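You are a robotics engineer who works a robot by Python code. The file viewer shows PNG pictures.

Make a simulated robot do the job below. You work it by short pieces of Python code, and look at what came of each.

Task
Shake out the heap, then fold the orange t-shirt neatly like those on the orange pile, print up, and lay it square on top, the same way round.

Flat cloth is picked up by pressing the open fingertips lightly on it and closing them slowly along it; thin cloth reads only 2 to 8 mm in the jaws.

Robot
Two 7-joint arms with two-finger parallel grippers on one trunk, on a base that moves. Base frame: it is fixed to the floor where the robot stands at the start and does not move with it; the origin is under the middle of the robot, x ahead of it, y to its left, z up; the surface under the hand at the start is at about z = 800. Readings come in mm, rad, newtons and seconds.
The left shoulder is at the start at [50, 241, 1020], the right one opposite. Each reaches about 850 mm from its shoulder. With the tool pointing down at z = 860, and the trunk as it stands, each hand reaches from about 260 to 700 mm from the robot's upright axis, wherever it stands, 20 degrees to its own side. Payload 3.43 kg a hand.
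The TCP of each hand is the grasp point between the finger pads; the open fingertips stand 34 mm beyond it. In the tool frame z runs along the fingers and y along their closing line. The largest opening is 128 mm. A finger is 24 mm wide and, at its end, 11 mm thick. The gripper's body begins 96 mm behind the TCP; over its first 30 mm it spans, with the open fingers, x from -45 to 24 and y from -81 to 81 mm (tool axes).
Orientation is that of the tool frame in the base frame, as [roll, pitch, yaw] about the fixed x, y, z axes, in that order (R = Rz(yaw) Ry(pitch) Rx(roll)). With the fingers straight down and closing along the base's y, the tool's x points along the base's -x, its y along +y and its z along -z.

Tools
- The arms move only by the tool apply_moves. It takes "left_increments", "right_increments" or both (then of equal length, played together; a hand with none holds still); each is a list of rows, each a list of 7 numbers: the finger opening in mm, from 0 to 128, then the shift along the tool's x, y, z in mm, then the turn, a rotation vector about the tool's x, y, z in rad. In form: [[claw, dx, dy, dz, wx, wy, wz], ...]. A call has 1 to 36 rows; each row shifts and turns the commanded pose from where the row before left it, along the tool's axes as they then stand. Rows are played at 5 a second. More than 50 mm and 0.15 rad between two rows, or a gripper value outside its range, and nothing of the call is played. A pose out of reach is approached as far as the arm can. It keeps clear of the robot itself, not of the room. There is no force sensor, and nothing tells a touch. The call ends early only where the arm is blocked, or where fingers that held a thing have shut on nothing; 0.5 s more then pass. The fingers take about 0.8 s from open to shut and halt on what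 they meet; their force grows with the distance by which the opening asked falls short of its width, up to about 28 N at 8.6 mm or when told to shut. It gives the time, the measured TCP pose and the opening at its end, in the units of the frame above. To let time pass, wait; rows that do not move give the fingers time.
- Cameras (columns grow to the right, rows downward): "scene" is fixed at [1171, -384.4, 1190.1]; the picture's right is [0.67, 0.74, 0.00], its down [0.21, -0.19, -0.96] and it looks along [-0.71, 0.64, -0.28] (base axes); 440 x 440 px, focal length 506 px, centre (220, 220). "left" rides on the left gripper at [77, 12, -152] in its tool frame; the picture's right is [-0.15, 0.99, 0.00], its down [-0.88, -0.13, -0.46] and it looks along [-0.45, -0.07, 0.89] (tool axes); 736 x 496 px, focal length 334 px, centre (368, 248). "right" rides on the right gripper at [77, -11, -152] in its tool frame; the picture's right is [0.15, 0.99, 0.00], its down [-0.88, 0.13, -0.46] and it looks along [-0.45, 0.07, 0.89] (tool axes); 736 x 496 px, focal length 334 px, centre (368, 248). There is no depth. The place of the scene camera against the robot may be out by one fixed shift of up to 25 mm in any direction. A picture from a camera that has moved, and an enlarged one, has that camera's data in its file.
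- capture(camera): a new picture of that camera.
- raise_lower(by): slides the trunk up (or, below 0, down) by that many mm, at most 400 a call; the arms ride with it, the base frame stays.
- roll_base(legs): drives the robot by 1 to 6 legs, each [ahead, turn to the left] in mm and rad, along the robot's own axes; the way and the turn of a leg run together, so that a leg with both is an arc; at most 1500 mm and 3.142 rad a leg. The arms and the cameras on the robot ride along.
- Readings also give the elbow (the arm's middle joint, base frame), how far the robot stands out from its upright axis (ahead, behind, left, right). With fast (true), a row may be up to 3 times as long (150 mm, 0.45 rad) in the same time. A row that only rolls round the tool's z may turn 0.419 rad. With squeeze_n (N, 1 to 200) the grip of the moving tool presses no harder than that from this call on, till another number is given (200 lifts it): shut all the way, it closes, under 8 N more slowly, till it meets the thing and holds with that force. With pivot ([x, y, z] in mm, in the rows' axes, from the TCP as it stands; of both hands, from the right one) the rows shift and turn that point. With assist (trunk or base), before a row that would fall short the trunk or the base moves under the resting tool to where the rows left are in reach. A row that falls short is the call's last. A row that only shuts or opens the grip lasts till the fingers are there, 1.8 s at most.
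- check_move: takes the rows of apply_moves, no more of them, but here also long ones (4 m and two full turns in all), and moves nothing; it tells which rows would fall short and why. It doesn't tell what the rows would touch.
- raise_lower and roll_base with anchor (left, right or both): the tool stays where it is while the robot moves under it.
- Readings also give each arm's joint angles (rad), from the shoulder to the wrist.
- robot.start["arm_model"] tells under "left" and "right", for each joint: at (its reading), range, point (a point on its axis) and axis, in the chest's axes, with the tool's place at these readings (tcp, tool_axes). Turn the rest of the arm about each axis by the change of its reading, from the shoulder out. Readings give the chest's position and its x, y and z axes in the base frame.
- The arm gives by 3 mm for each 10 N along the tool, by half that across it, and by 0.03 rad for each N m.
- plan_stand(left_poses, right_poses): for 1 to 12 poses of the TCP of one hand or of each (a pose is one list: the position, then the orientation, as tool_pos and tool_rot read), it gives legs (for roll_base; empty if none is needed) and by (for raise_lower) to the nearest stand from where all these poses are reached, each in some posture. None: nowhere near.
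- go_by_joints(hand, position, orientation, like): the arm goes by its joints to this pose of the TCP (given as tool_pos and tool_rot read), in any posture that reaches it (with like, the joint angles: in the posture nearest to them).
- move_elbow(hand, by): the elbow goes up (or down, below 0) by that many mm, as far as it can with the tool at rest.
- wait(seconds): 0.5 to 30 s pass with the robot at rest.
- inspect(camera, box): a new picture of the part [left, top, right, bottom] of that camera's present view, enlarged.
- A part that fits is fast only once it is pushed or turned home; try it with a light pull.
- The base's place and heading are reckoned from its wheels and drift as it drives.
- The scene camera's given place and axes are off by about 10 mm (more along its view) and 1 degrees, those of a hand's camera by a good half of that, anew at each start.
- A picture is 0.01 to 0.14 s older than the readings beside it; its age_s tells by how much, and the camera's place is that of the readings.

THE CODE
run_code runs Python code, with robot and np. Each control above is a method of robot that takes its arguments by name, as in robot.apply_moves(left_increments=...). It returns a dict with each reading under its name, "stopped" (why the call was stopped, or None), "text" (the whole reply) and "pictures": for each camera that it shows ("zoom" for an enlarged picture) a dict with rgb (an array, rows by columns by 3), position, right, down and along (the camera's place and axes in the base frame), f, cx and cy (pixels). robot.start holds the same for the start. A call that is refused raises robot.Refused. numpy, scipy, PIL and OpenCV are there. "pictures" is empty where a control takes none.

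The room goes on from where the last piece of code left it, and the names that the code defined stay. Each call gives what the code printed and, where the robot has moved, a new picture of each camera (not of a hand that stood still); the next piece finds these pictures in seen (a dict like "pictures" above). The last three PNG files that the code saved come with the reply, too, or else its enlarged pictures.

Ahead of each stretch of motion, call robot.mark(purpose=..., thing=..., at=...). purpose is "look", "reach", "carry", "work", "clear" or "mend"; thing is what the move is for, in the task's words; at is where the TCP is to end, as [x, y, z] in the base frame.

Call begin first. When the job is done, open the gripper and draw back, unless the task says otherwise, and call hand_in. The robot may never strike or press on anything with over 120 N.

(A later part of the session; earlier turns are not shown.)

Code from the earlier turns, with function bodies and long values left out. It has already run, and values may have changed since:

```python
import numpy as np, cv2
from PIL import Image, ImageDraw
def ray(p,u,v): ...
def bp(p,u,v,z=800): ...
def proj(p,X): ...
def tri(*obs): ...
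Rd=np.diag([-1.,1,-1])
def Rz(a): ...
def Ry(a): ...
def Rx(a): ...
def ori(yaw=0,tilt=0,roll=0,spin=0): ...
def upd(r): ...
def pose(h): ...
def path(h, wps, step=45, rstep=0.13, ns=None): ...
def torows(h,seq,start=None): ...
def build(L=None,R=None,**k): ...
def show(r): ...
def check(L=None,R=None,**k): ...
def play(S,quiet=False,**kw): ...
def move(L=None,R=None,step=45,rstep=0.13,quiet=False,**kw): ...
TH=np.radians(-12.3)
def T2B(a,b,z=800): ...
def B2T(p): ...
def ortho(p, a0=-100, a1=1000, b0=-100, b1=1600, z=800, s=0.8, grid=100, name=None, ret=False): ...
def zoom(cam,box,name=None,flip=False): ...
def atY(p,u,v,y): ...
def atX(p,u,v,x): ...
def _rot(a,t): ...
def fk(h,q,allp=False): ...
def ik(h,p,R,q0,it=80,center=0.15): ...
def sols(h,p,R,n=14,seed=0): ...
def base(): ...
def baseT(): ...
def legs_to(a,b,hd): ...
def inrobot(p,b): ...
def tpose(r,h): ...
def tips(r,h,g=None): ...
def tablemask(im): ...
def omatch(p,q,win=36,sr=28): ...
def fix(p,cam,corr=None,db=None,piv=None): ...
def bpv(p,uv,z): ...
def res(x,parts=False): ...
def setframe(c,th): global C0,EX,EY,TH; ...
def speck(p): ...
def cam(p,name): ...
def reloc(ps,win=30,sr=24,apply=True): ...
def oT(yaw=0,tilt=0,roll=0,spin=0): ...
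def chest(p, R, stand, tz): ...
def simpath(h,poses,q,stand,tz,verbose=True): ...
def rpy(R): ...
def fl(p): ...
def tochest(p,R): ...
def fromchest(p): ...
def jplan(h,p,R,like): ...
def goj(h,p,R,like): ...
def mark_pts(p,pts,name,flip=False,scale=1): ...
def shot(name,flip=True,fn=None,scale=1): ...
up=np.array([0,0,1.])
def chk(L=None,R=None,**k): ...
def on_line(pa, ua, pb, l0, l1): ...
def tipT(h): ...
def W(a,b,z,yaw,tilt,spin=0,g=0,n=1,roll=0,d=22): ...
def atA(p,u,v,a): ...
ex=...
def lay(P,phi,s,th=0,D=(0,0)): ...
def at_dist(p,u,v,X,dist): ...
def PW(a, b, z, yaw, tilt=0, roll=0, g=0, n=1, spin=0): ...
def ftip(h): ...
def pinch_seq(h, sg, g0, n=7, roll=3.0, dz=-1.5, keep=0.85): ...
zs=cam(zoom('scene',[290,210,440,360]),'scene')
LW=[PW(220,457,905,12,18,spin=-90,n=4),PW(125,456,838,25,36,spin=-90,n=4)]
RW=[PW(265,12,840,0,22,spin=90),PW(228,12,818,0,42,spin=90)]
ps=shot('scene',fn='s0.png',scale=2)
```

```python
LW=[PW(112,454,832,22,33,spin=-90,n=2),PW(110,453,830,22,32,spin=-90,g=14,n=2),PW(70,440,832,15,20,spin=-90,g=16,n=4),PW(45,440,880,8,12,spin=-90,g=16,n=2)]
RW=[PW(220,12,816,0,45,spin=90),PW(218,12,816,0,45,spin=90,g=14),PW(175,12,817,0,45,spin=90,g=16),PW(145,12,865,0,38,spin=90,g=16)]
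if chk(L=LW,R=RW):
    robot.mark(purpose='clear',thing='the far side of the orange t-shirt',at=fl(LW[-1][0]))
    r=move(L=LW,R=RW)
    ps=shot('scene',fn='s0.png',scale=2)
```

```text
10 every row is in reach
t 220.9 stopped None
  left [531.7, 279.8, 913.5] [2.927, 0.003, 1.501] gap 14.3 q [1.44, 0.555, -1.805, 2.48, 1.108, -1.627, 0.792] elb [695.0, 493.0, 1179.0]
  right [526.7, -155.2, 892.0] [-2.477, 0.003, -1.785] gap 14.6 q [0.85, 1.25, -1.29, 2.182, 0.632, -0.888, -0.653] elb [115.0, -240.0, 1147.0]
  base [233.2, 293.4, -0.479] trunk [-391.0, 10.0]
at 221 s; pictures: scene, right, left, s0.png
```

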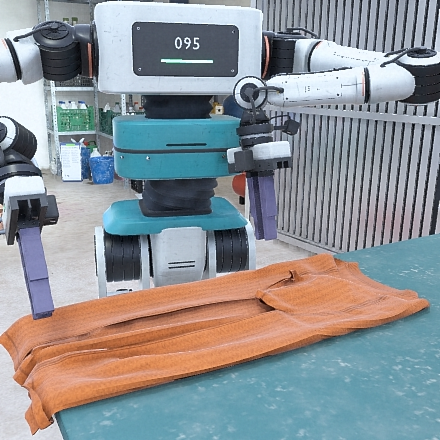

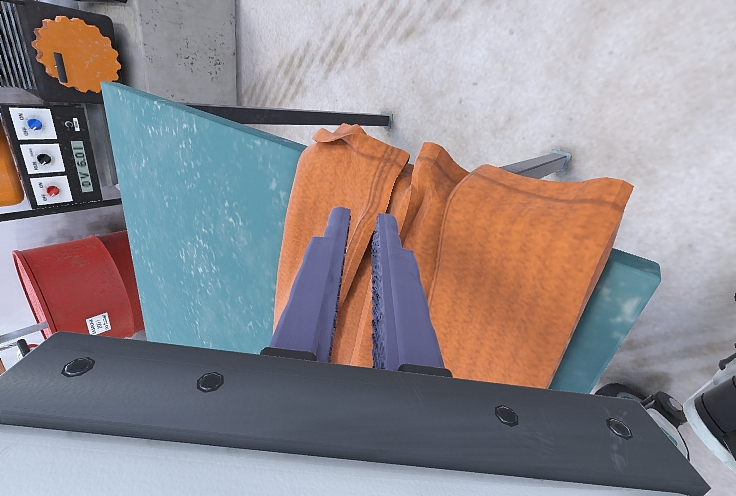

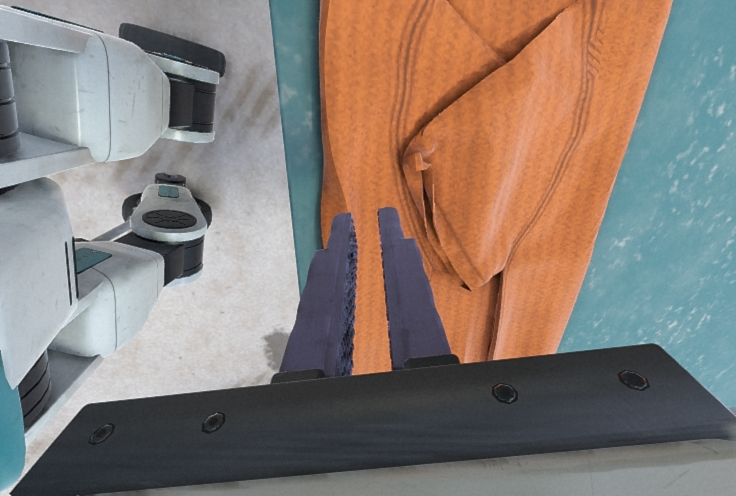

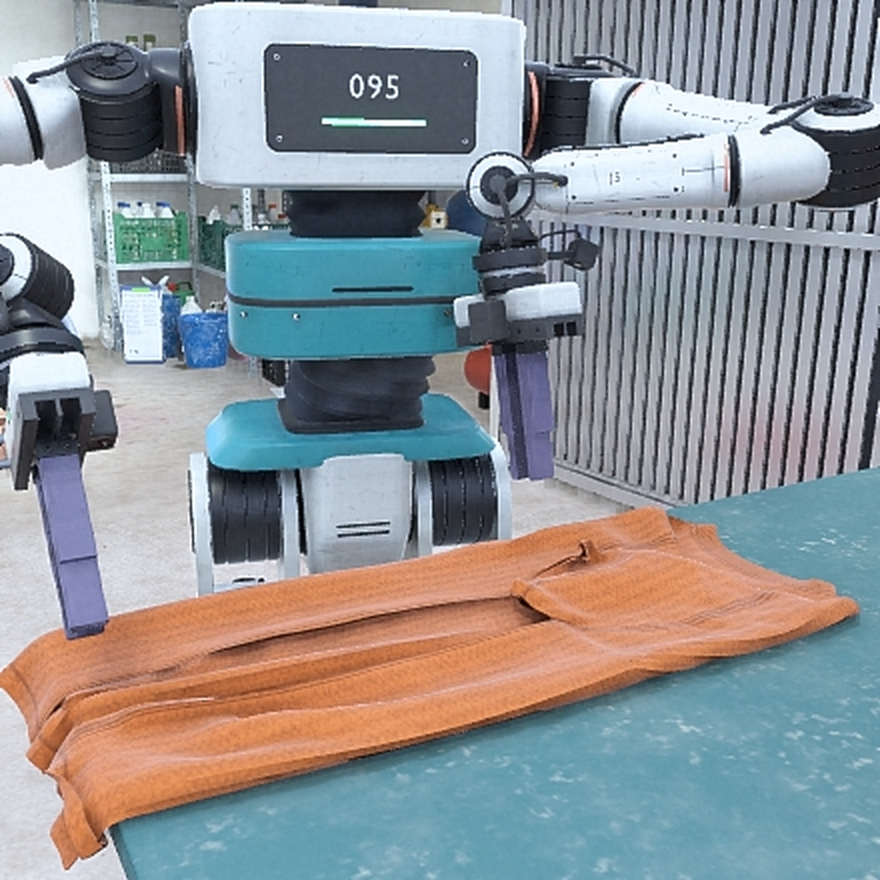

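```python
LW=[PW(120,500,1000,0,5,spin=-90,g=30),PW(190,590,1090,0,5,spin=-90,g=50)];RW=[PW(160,12,980,0,22,spin=90,g=30),PW(170,40,1090,0,8,spin=90,g=50)]
if chk(L=LW,R=RW):
    robot.mark(purpose='clear',thing='the orange t-shirt',at=fl(LW[-1][0]))
    r=move(L=LW,R=RW)
    pl=shot('left');pr=shot('right');reloc([pl,pr])
    ortho(pl,-30,370,250,700,z=810,s=2.2,grid=50,name='o1.png'); ortho(pr,-30,370,-90,360,z=808,s=2.2,grid=50,name='o2.png')
    zs=cam(zoom('scene',[0,260,180,440]),'scene'); Image.fromarray(zs['rgb']).resize((880,880),Image.LANCZOS).save('z1.png')
```

```text
8 every row is in reach
t 223.2 stopped None
  left [711.2, 395.4, 1123.4] [3.058, 0.0, 1.351] gap 50.3 q [1.881, 1.187, -1.442, 2.068, 1.801, -1.845, -0.4] elb [628.0, 678.0, 1263.0]
  right [573.4, -136.4, 1124.3] [-3.005, -0.002, -1.779] gap 49.9 q [1.634, 0.764, -1.211, 1.655, 1.567, -1.859, -0.953] elb [284.0, -229.0, 1241.0]
  base [233.2, 293.4, -0.479] trunk [-391.0, 10.0]
reloc n 195 shift [2.1 0.2] deg 0.04 res 1.5 -> 0.4
at 223 s; pictures: scene, right, left, o1.png, o2.png, z1.png
```

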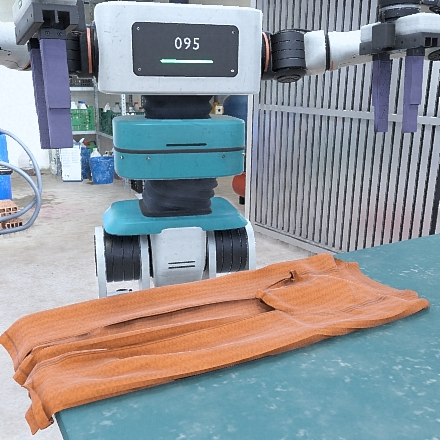

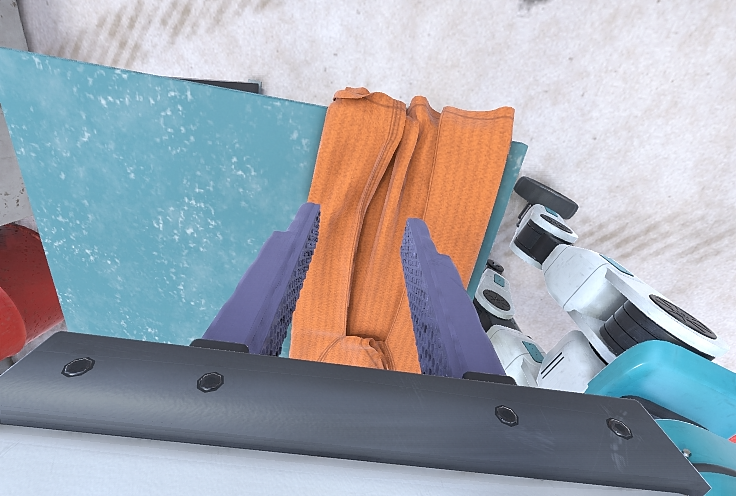

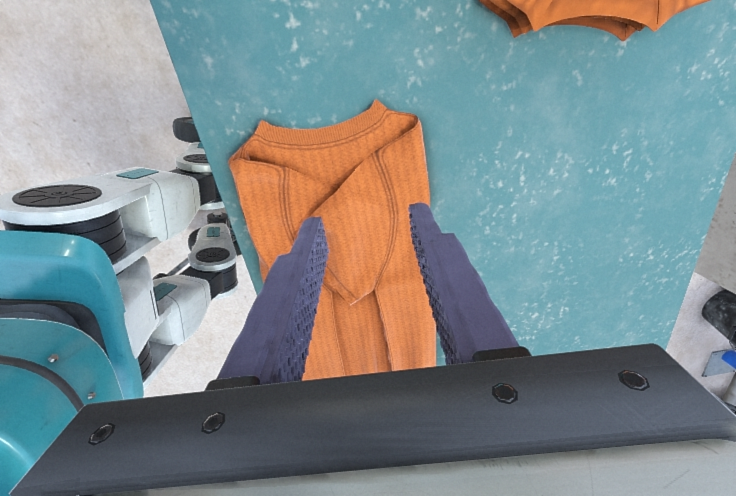

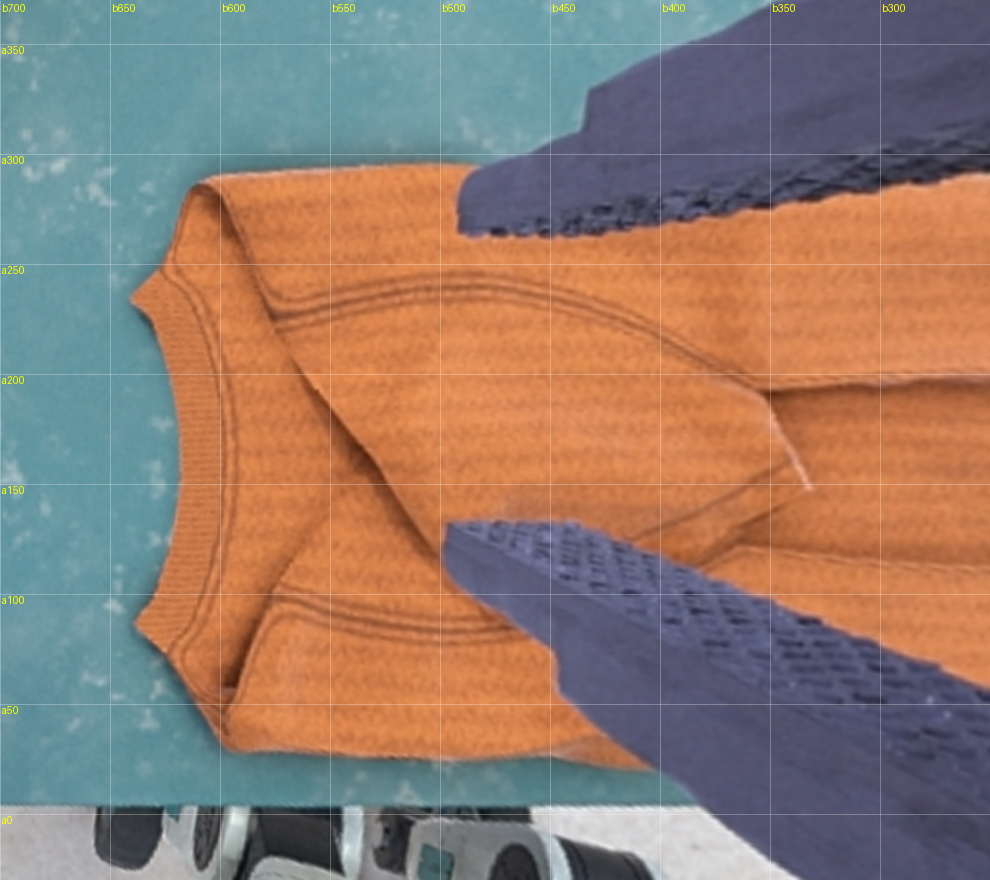

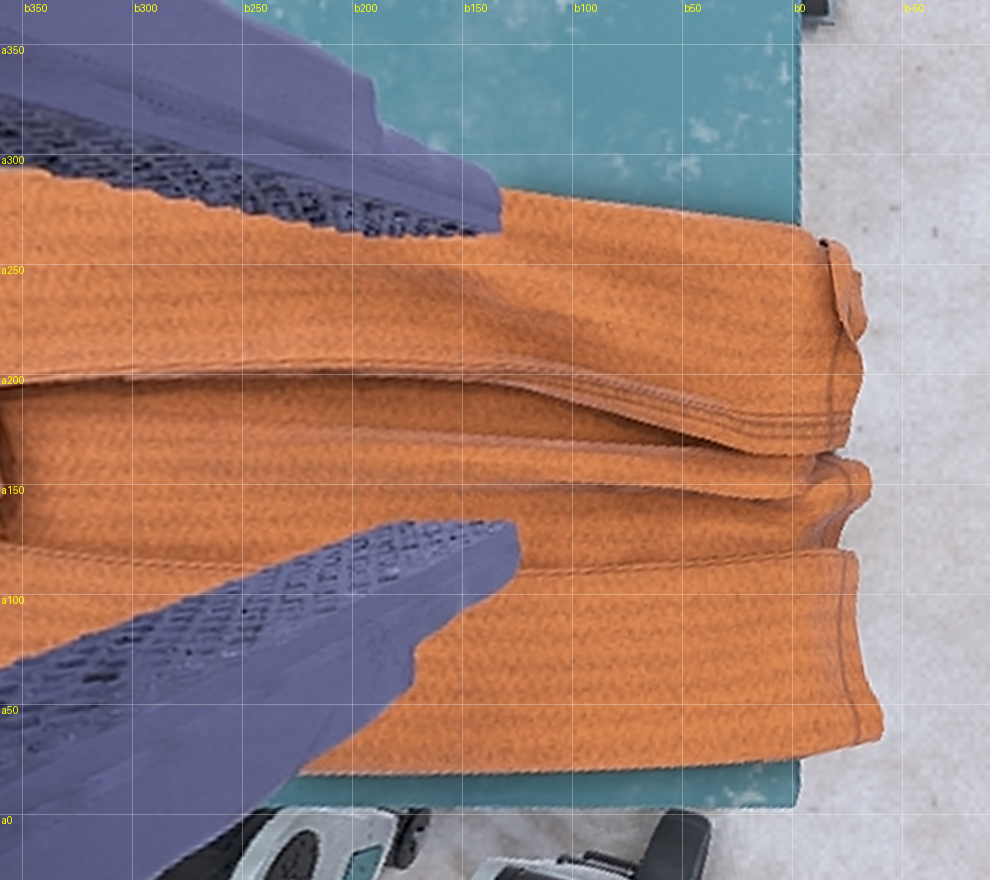

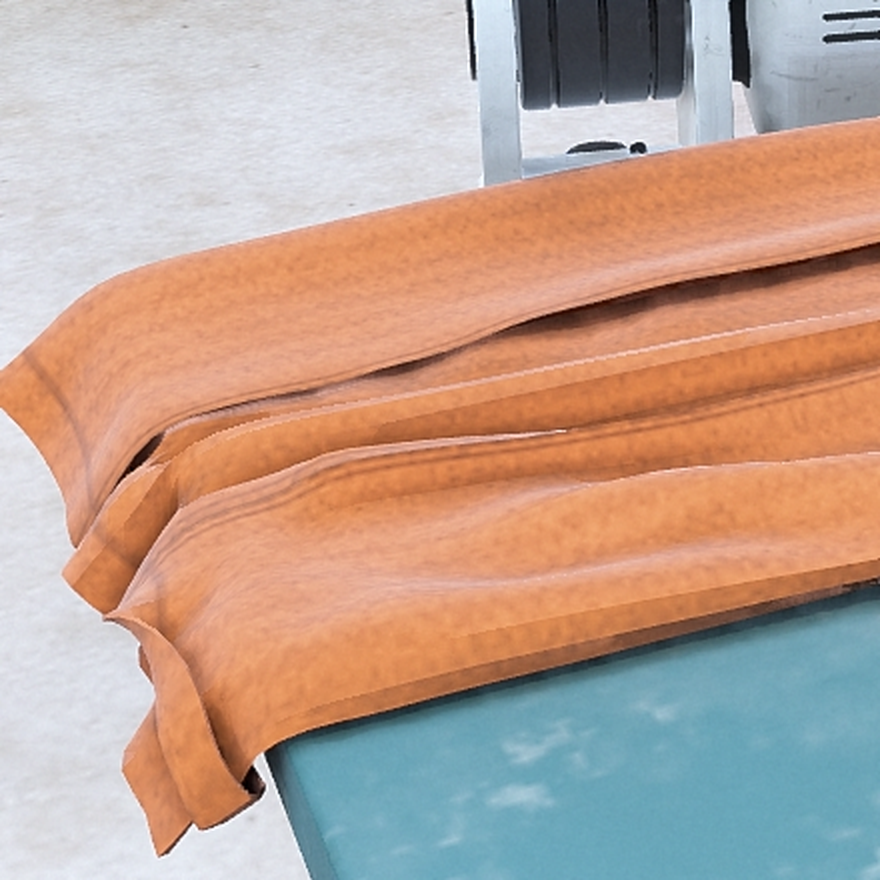

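```python
RW=[PW(232,58,860,-8,10,g=70),PW(238,58,820,-8,10,g=70,n=2),PW(238,58,809,-8,10,g=70,n=2)]
if chk(R=RW):
    robot.mark(purpose='mend',thing='the hem of the orange t-shirt: smooth out the ridge',at=fl(T2B(262,58,843)))
    r=move(R=RW,rstep=0.14); print(ftip('right'))
    p,R=pose('right')
    r=move(R=[(p+ex*23,Rz(8)@R,70,5)]); print(ftip('right'))
    zs=cam(zoom('scene',[0,260,180,440]),'scene'); Image.fromarray(zs['rgb']).resize((880,880),Image.LANCZOS).save('z1.png')
    pr=shot('right'); ortho(pr,100,370,-90,250,z=808,s=2.2,grid=50,name='o2.png')
```

```text
18 every row is in reach
t 227.0 stopped None
  left [711.1, 395.5, 1123.1] [3.056, -0.002, 1.353] gap 50.3 q [1.878, 1.187, -1.443, 2.072, 1.798, -1.84, -0.398] elb [628.0, 678.0, 1264.0]
  right [643.7, -132.7, 841.8] [3.14, 0.174, 2.785] gap 70.0 q [1.185, 0.586, -1.436, 1.384, 1.159, -1.295, 0.702] elb [318.0, -194.0, 1122.0]
  base [233.3, 293.4, -0.479] trunk [-391.0, 10.0]
[237.6  57.4 808.3]
t 228.5 stopped None
  left [711.0, 395.5, 1123.1] [3.056, -0.002, 1.353] gap 50.3 q [1.878, 1.187, -1.443, 2.072, 1.798, -1.841, -0.398] elb [628.0, 678.0, 1264.0]
  right [666.9, -137.8, 842.3] [3.142, 0.176, 2.929] gap 70.0 q [1.203, 0.524, -1.429, 1.25, 1.201, -1.272, 0.482] elb [335.0, -184.0, 1123.0]
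  base [233.3, 293.4, -0.479] trunk [-391.0, 10.0]
[261.5  58.1 808.8]
at 228 s; pictures: scene, right, z1.png, o2.png
```

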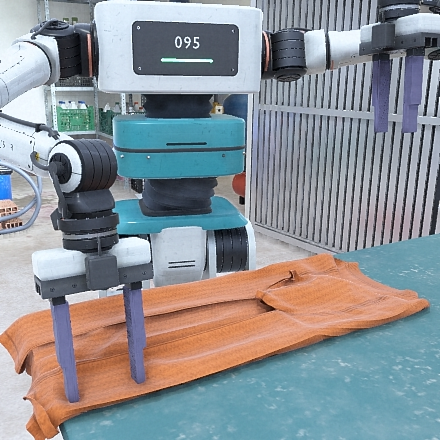

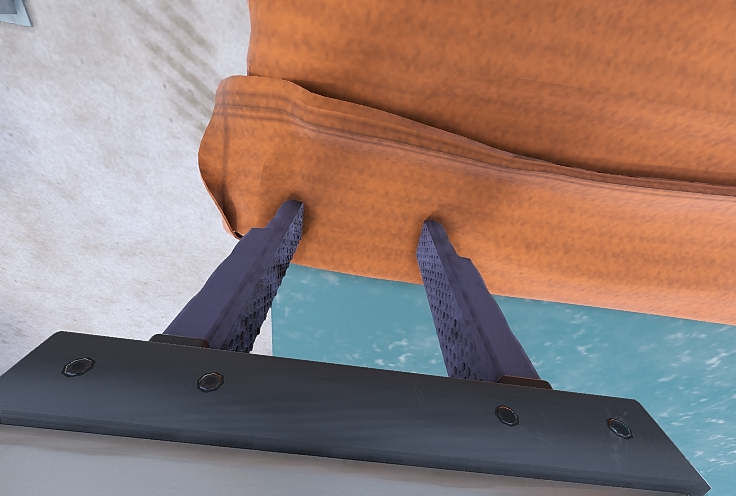

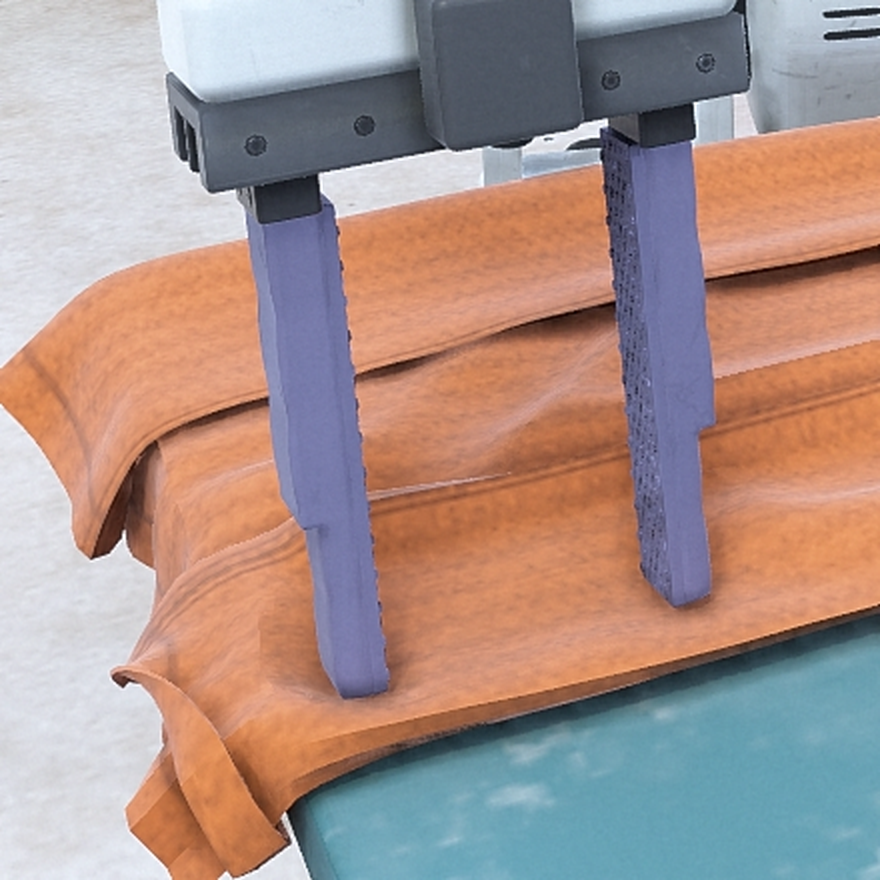

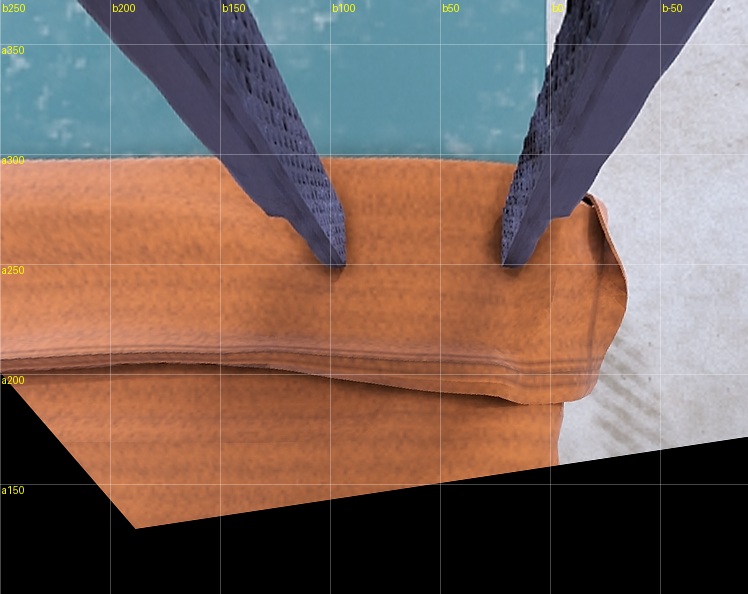

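```python
def oF(tau,rho,yaw=0): return Rz(np.degrees(TH)+yaw)@Rx(rho)@Ry(-tau)@Rd   # tilt tau toward +a, then lean rho toward +b
def PF(a,b,z,tau,rho=0,g=0,n=1,yaw=0):
    R=oF(tau,rho,yaw); return (T2B(a,b,z)-R[:,2]*34,R,g,n)
def relto(w,stand):
    # the pose that waypoint w (given for the stand) has when the robot is where it is now
    b=base(); M=Rz(np.degrees(b[2])-(np.degrees(TH)+stand[2])); o=T2B(stand[0],stand[1],0)
    return (M@(w[0]-o)+np.r_[b[:2],0],M@w[1],*w[2:])
S1=(-236,165,88)
print(B2T(T2B(0,0,0)+oF(0,30)[:,2]*100))
Lp=[PF(55,586,960,40,-6,52),PF(55,586,812,40,-6,52),PF(55,560,930,40,0,52),PF(55,470,1040,40,0,52),PF(55,470,900,40,15,52),PF(55,470,840,40,25,52)]
Rp=[PF(283,594,960,25,-6,56),PF(283,594,812,25,-6,56),PF(283,565,930,25,0,56),PF(283,475,1040,25,0,56),PF(283,475,900,25,15,56),PF(283,475,840,25,25,56)]
pR,RR=pose('right');pL,RL=pose('left')
midL=PW(200,330,1050,-45,20,spin=-50,g=52)
LW=[(pL,RL,50),midL]+[relto(w,S1) for w in Lp]; RW=[(pR+up*70,RR,60),PW(180,-90,960,-50,15,g=56)]+[relto(w,S1) for w in Rp]
print([B2T(w[0]).round() for w in LW],[B2T(w[0]).round() for w in RW])
chk(L=LW,R=RW)
```

```text
[  0.   50.  -86.6]
[array([ 186.,  589., 1123.]), array([ 192.,  338., 1082.]), array([ 91.,  29., 986.]), array([ 91.,  29., 838.]), array([ 63.,  36., 956.]), array([ -24.,   56., 1066.]), array([-31.,  58., 925.]), array([-35.,  59., 864.])] [array([256.,  58., 912.]), array([174., -83., 993.]), array([  46., -202.,  991.]), array([  46., -202.,  843.]), array([  14., -195.,  961.]), array([ -73., -174., 1071.]), array([ -81., -172.,  930.]), array([ -86., -171.,  868.])]
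34 every row is in reach
at 228 s; pictures: scene
```

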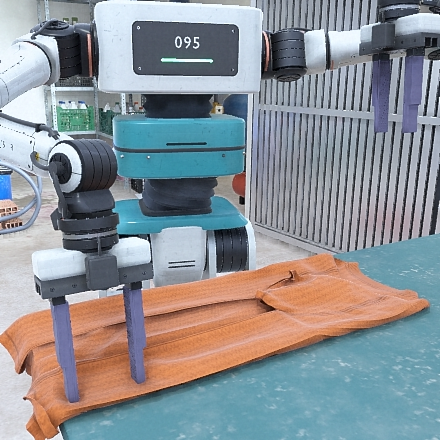

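```python
print(baseT(), tipT('left'), tipT('right'))
for w in LW: print('L',np.round(B2T(w[0]),0),w[2:], )
for w in RW: print('R',np.round(B2T(w[0]),0),w[2:], )
print(S1)
shot('scene',fn='s.png',scale=2)
shot('left',fn='l.png')
```

```text
[-259.3  388.1  -15.3] [ 187.9  588.8 1101.2] [259.4  58.1 820.6]
L [ 186.  589. 1123.] (50,)
L [ 192.  338. 1082.] (52, 1)
L [ 91.  29. 986.] (52, 1)
L [ 91.  29. 838.] (52, 1)
L [ 63.  36. 956.] (52, 1)
L [ -24.   56. 1066.] (52, 1)
L [-31.  58. 925.] (52, 1)
L [-35.  59. 864.] (52, 1)
R [256.  58. 912.] (60,)
R [174. -83. 993.] (56, 1)
R [  46. -202.  991.] (56, 1)
R [  46. -202.  843.] (56, 1)
R [  14. -195.  961.] (56, 1)
R [ -73. -174. 1071.] (56, 1)
R [ -81. -172.  930.] (56, 1)
R [ -86. -171.  868.] (56, 1)
(-236, 165, 88)
at 228 s; pictures: s.png, l.png
```

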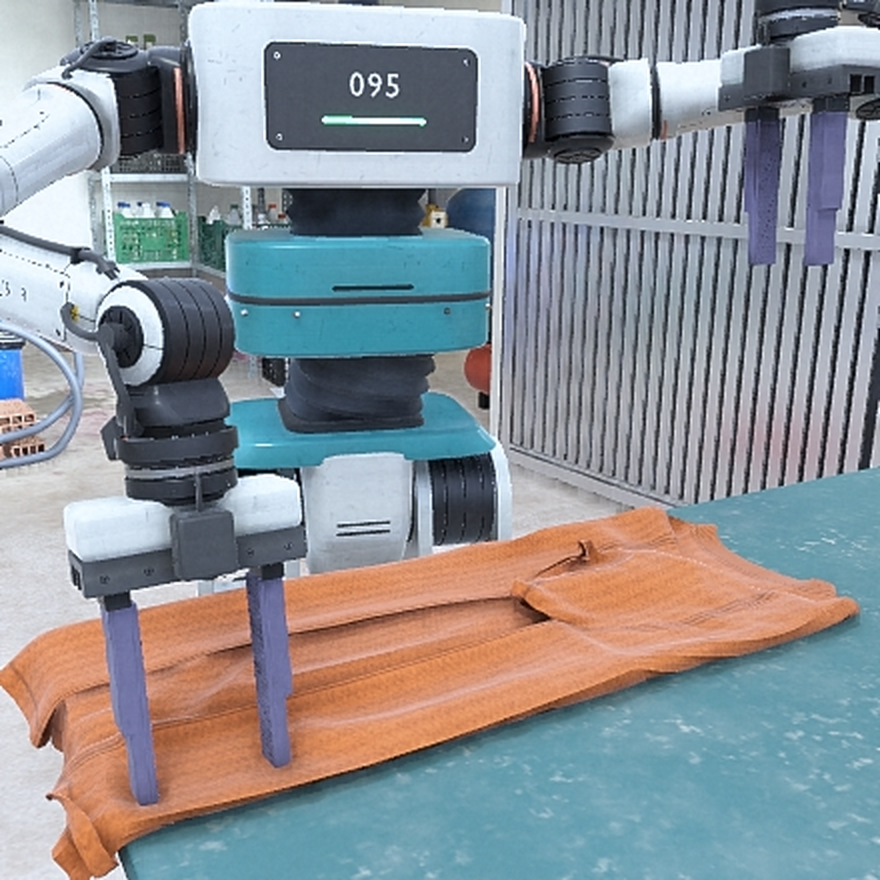

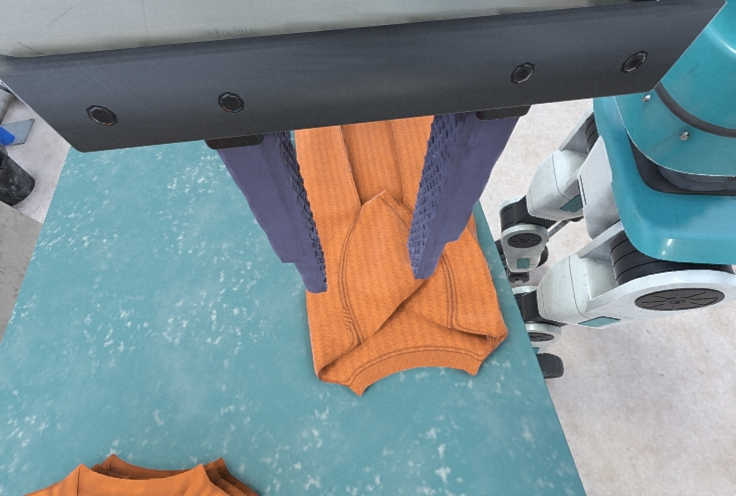

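```python
robot.mark(purpose='reach',thing='shoulder corners of the orange t-shirt',at=[float(v) for v in Lp[0][0]])
if chk(L=LW[:3],R=RW[:3]):
    r=move(L=LW[:3],R=RW[:3])
    print(r['text'])
```

```text
17 every row is in reach
t 232.4 stopped None
  left [501.5, -132.6, 987.3] [-3.002, 0.698, 1.218] gap 50.3 q [1.328, -0.143, -1.415, 1.168, 1.567, -0.995, -0.295] elb [621.0, 295.0, 1149.0]
  right [405.4, -347.0, 990.4] [-3.023, 0.429, 1.175] gap 56.9 q [1.333, 1.141, -1.309, 1.642, 1.117, -1.894, 1.936] elb [169.0, -251.0, 1190.0]
  base [233.2, 293.4, -0.479] trunk [-391.0, 10.0]
time_s: 232.4
left_tool_pos: [501.5, -132.6, 987.3]
left_tool_rot: [-3.002, 0.698, 1.218]
left_finger_gap: 50.3
left_joint angles: [1.328, -0.143, -1.415, 1.168, 1.567, -0.995, -0.295]
left_elbow: [621.0, 295.0, 1149.0]
right_tool_pos: [405.4, -347.0, 990.4]
right_tool_rot: [-3.023, 0.429, 1.175]
right_finger_gap: 56.9
right_joint angles: [1.333, 1.141, -1.309, 1.642, 1.117, -1.894, 1.936]
right_elbow: [169.0, -251.0, 1190.0]
left joints allow a turn about the tool's z of: [2.618, -3.316]
right joints allow a turn about the tool's z of: [1.047, -4.887]
trunk travel left (down, up): [-391.0, 10.0]
robot x, y, heading: [233.2, 293.4, -0.479]
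stands out: [530.0, 280.0, 300.0, 580.0]
chest position: [232.1, 295.6, 1219.5]
chest axes: [[0.8892, -0.4575, 0.0001], [0.4575, 0.8892, -0.0002], [0.0, 0.0002, 1.0]]
at 232 s; pictures: scene, right, left
```

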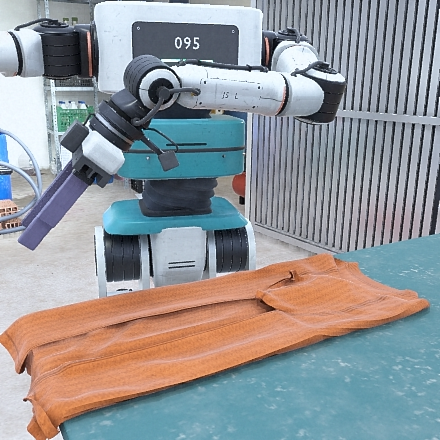

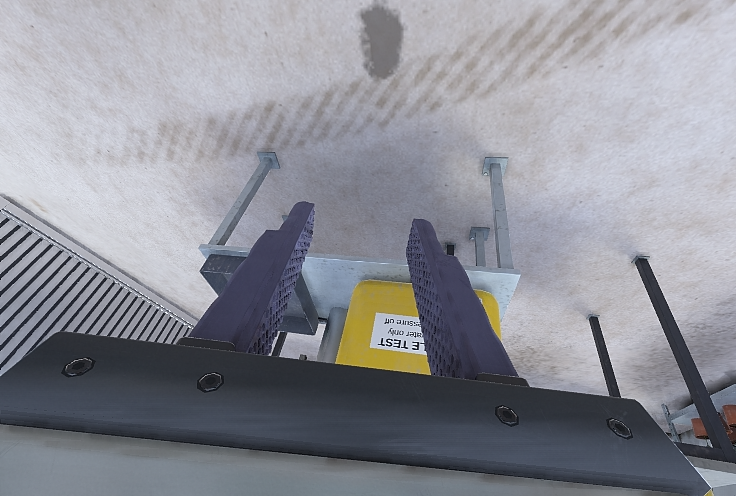

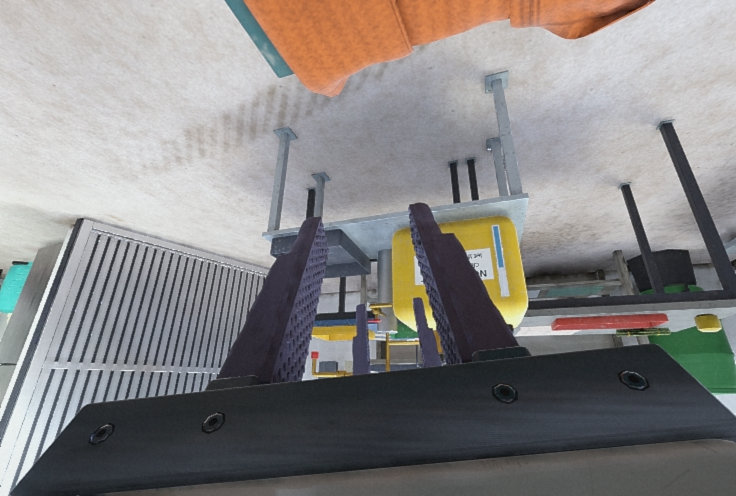

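```python
b0=baseT(); th0=np.radians(b0[2]); th1=np.radians(S1[2])
M=np.array([[np.sin(th1)-np.sin(th0),np.cos(th1)],[np.cos(th0)-np.cos(th1),np.sin(th1)]])
rr,ss=np.linalg.solve(M,np.array(S1[:2])-b0[:2]); print(rr,ss)
r=upd(robot.roll_base(legs=[[float(rr*(th1-th0)),float(th1-th0)],[float(ss),0.]])); show(r)
print(baseT(),ftip('left'),ftip('right'))
pl=shot('left'); pr=shot('right'); reloc([pl,pr])
print(baseT(),ftip('left'),ftip('right'))
```

```text
25.366946592242197 -246.81239401021716
t 238.8 stopped None
  left [565.8, 423.1, 987.6] [-3.005, 0.698, 2.995] gap 50.3 q [1.328, -0.14, -1.415, 1.173, 1.564, -0.993, -0.291] elb [123.0, 452.0, 1149.0]
  right [795.4, 372.6, 990.6] [-3.03, 0.435, 2.953] gap 56.9 q [1.332, 1.143, -1.309, 1.651, 1.112, -1.894, 1.941] elb [751.0, 121.0, 1190.0]
  base [203.6, 71.5, 1.299] trunk [-391.0, 10.0]
[-241.5  164.9   86.6] [ 60.2 581.9 961.8] [287.7 580.7 960. ]
reloc n 244 shift [-8.9  2.4] deg -0.97 res 6.6 -> 0.9
[-235.   160.5   87.6] [ 59.6 582.5 961.8] [287.1 585.2 960. ]
at 239 s; pictures: scene, right, left
```

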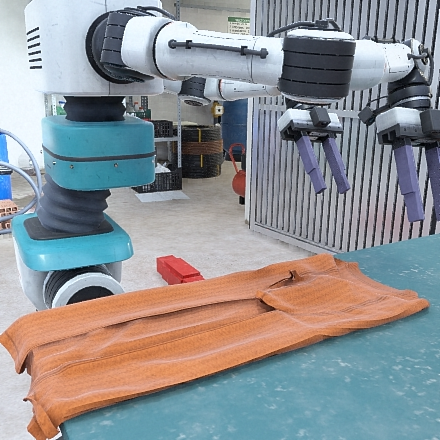

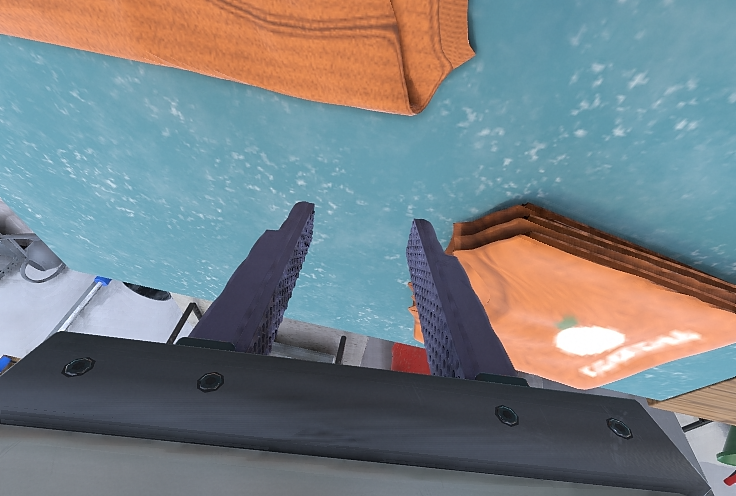

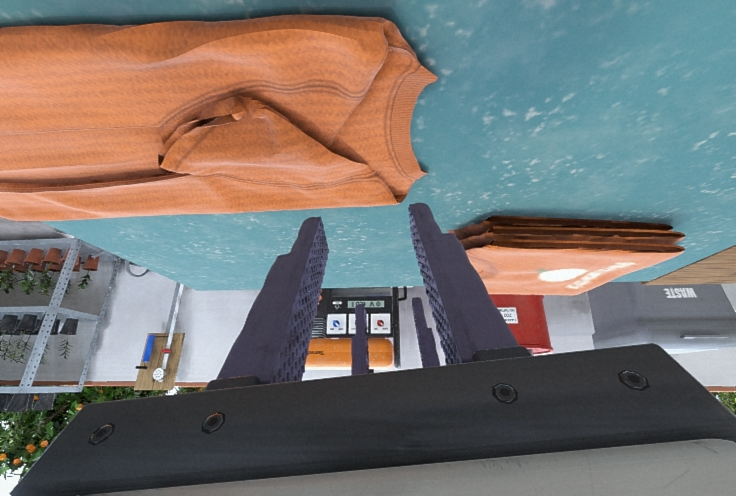

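```python
ortho(pl,-20,330,480,700,z=806,s=3,grid=20,name='o1.png')
ortho(pr,-20,330,480,700,z=806,s=3,grid=20,name='o2.png')
zl=cam(zoom('left',[300,0,480,120],'z1.png',False),'left')
```

```text
at 239 s; pictures: o1.png, o2.png, z1.png
```

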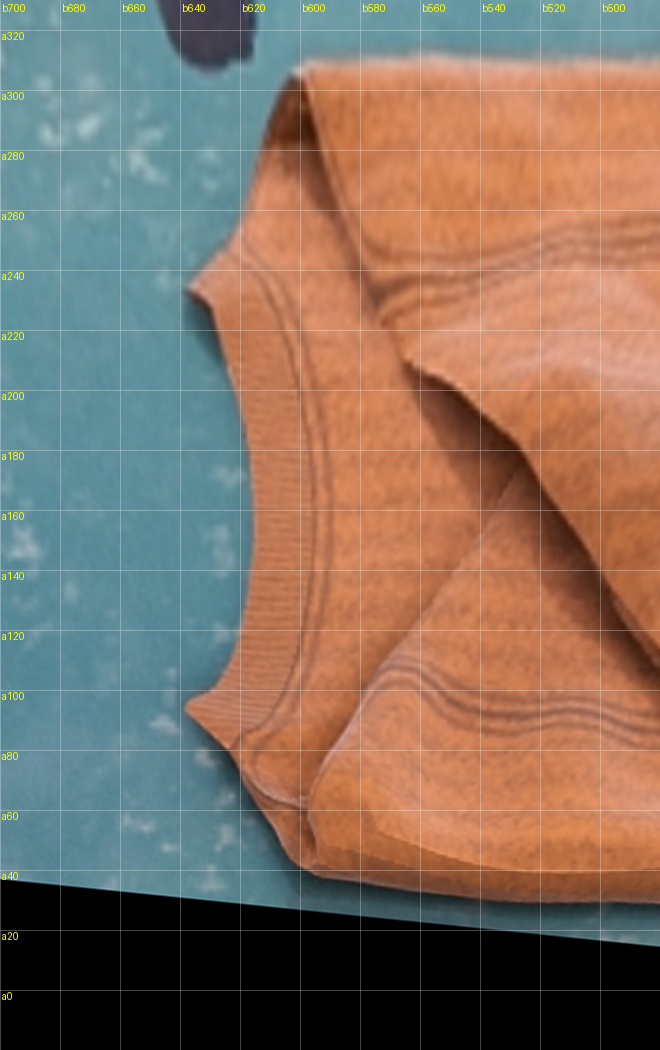

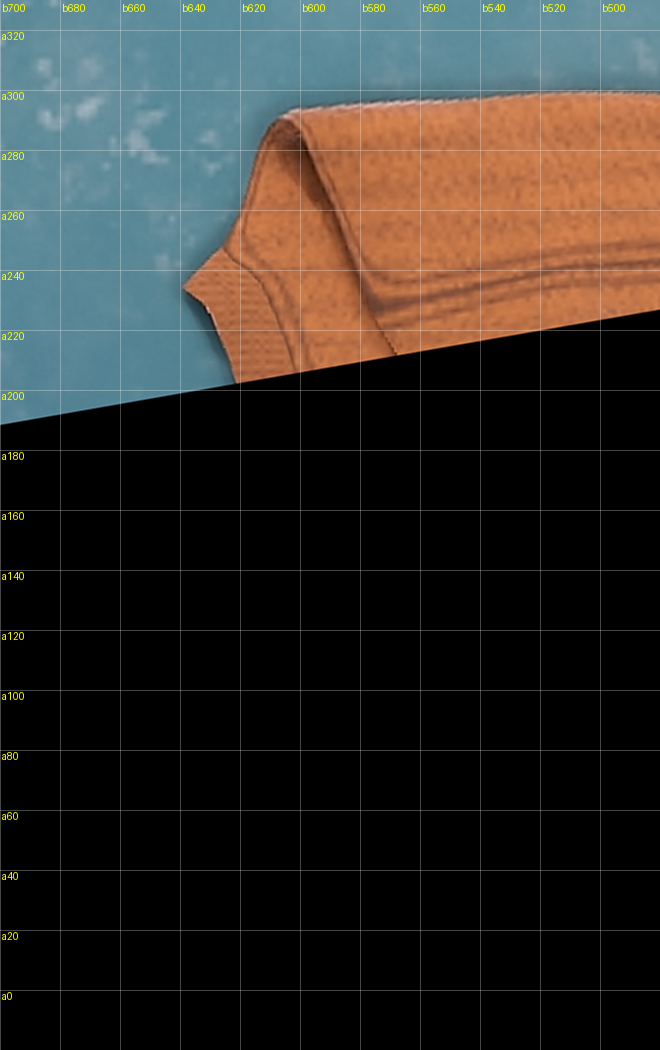

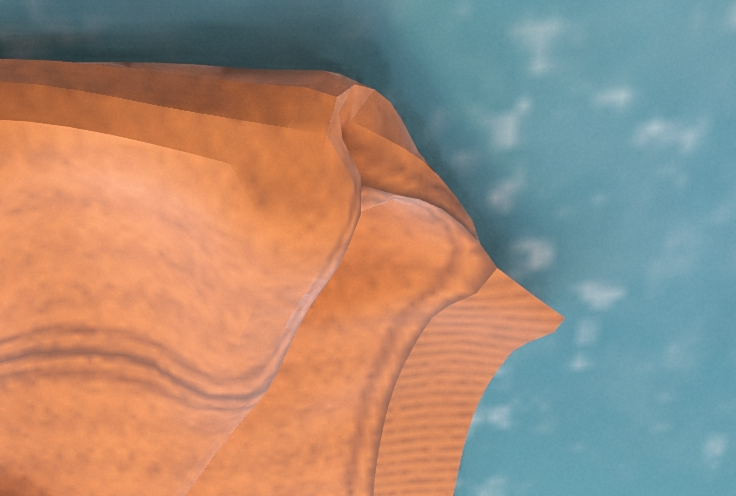

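```python
def pl_pose(a,b_in,g,tau,z_in=806.5,dzo=6.2,gcmd=None,rmax=14,yaw=0):
    rho=-min(rmax,np.degrees(np.arcsin(min(1,dzo/(g+11))))); r_=np.radians(rho)
    return PF(a,b_in+g/2*np.cos(r_),z_in+g/2*np.sin(r_)+12*np.sin(np.radians(tau))*np.cos(r_),tau,rho,g if gcmd is None else gcmd,1,yaw)
wl=pl_pose(58,563,52,40); wr=pl_pose(281,565,56,25)
hi=lambda w,dz,n=1:(w[0]+up*dz,w[1],w[2],n)
robot.mark(purpose='reach',thing='shoulder corners of the orange t-shirt',at=[float(v) for v in wl[0]])
Lw=[hi(wl,25),hi(wl,0,2)]; Rw=[hi(wr,25),hi(wr,0,2)]
if chk(L=Lw,R=Rw): r=move(L=Lw,R=Rw)
print(ftip('left'),ftip('right'),B2T(wl[0]+wl[1][:,2]*34),B2T(wr[0]+wr[1][:,2]*34))
zoom('left',[220,100,520,300],'z1.png'); zoom('right',[220,100,520,300],'z2.png'); zoom('scene',[290,200,440,350],'z3.png');
```

```text
5 every row is in reach
t 240.6 stopped None
  left [565.4, 428.6, 837.3] [-3.014, 0.696, 2.995] gap 50.3 q [1.065, -0.213, -1.499, 0.892, 1.527, -0.819, -0.579] elb [135.0, 413.0, 1077.0]
  right [791.1, 380.6, 839.3] [-3.033, 0.435, 2.957] gap 53.8 q [1.061, 1.028, -1.384, 1.485, 0.974, -1.574, 2.025] elb [736.0, 138.0, 1137.0]
  base [203.5, 71.0, 1.299] trunk [-391.0, 10.0]
[ 57.9 588.1 811.4] [281.1 592.2 808.6] [ 58.  588.9 811.6] [281.  592.9 809. ]
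at 241 s; pictures: scene, right, left, z1.png, z2.png, z3.png
```

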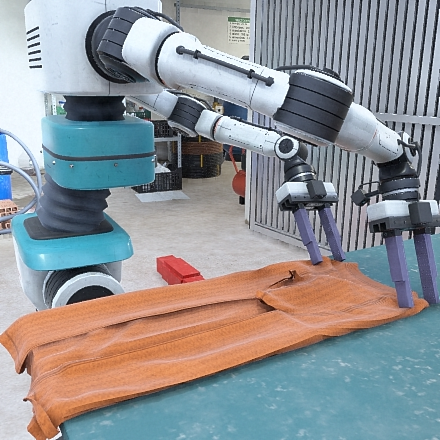

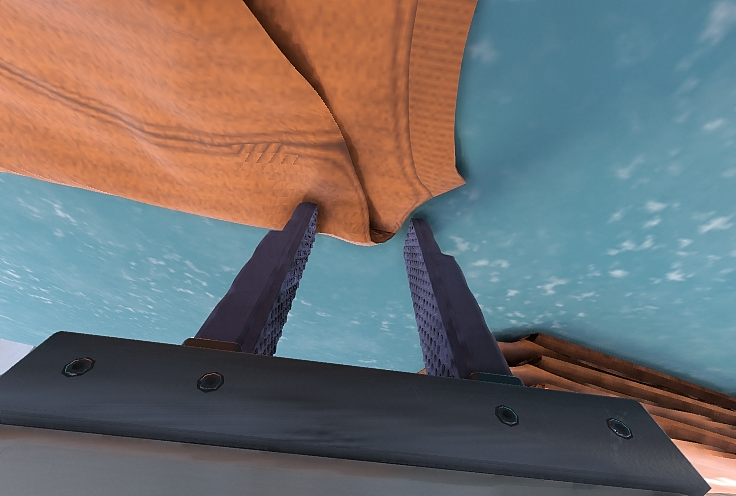

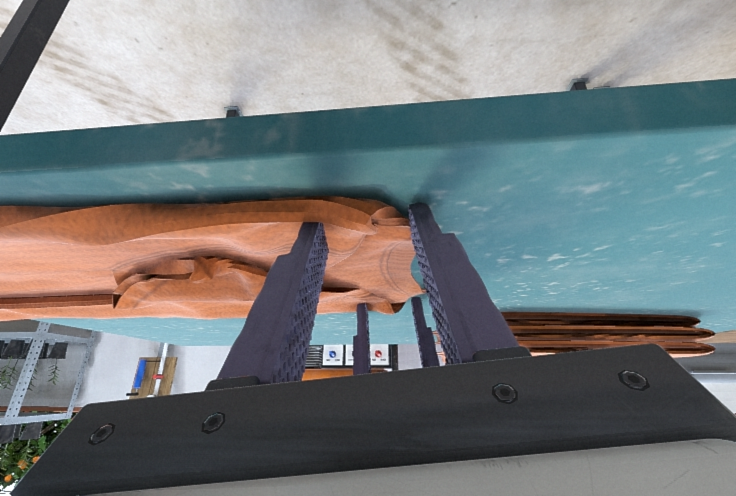

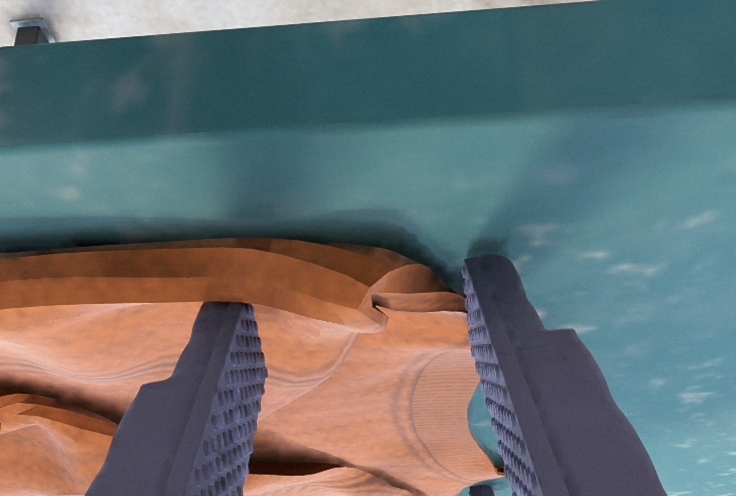

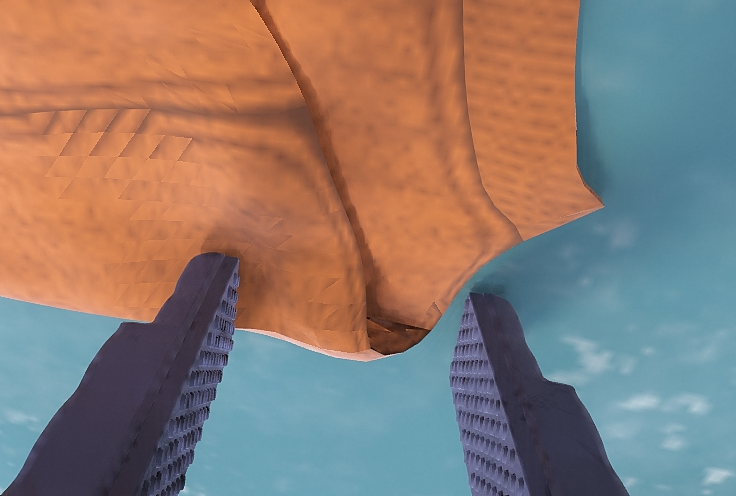

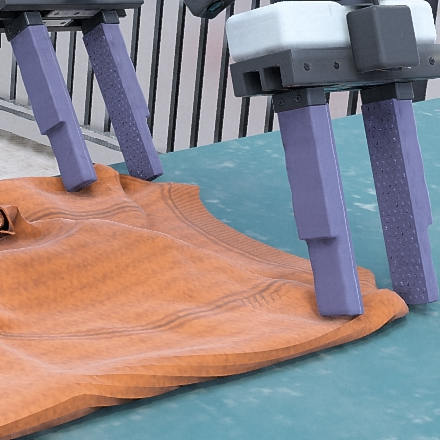

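```python
def pleat(a,b_in,g0,tau,n=7,gmin=11,z_in=806.5,**k):
    gs=list(np.linspace(g0,0,n+1))[1:]+[0]; gl=[g0]+gs[:-1]; out=[]
    for g,gp in zip(gs,gl):
        gp=max(gp,gmin); f=(g0-gp)/(g0-gmin)
        out.append(pl_pose(a,b_in+3*f,gp,tau,z_in=z_in-1.0*f,dzo=6.2-0.8*f,gcmd=g,**k)[:3])
    return out
sl=pleat(58,563,51,40); sr=pleat(281,565,54,25)
t=robot.check_move(left_increments=torows('left',sl),right_increments=torows('right',sr))['text']; print(t)
if 'short' not in t:
    r=play({'left':sl,'right':sr})
    print(ftip('left'),ftip('right'))
    zoom('left',[220,100,520,300],'z1.png'); zoom('right',[220,100,520,300],'z2.png'); zoom('scene',[290,200,440,350],'z3.png');
```

```text
every row is in reach
t 243.1 stopped None
  left [562.8, 415.3, 839.1] [-2.822, 0.677, 3.117] gap 4.7 q [1.044, -0.248, -1.428, 0.801, 1.632, -0.922, -0.642] elb [143.0, 405.0, 1073.0]
  right [786.9, 366.3, 840.2] [-2.882, 0.426, 3.021] gap 6.0 q [1.11, 0.983, -1.442, 1.412, 1.044, -1.665, 1.953] elb [732.0, 153.0, 1138.0]
  base [203.5, 71.0, 1.299] trunk [-391.0, 10.0]
[ 58.4 570.7 813.9] [280.3 573.2 810.3]
at 243 s; pictures: scene, right, left, z1.png, z2.png, z3.png
```

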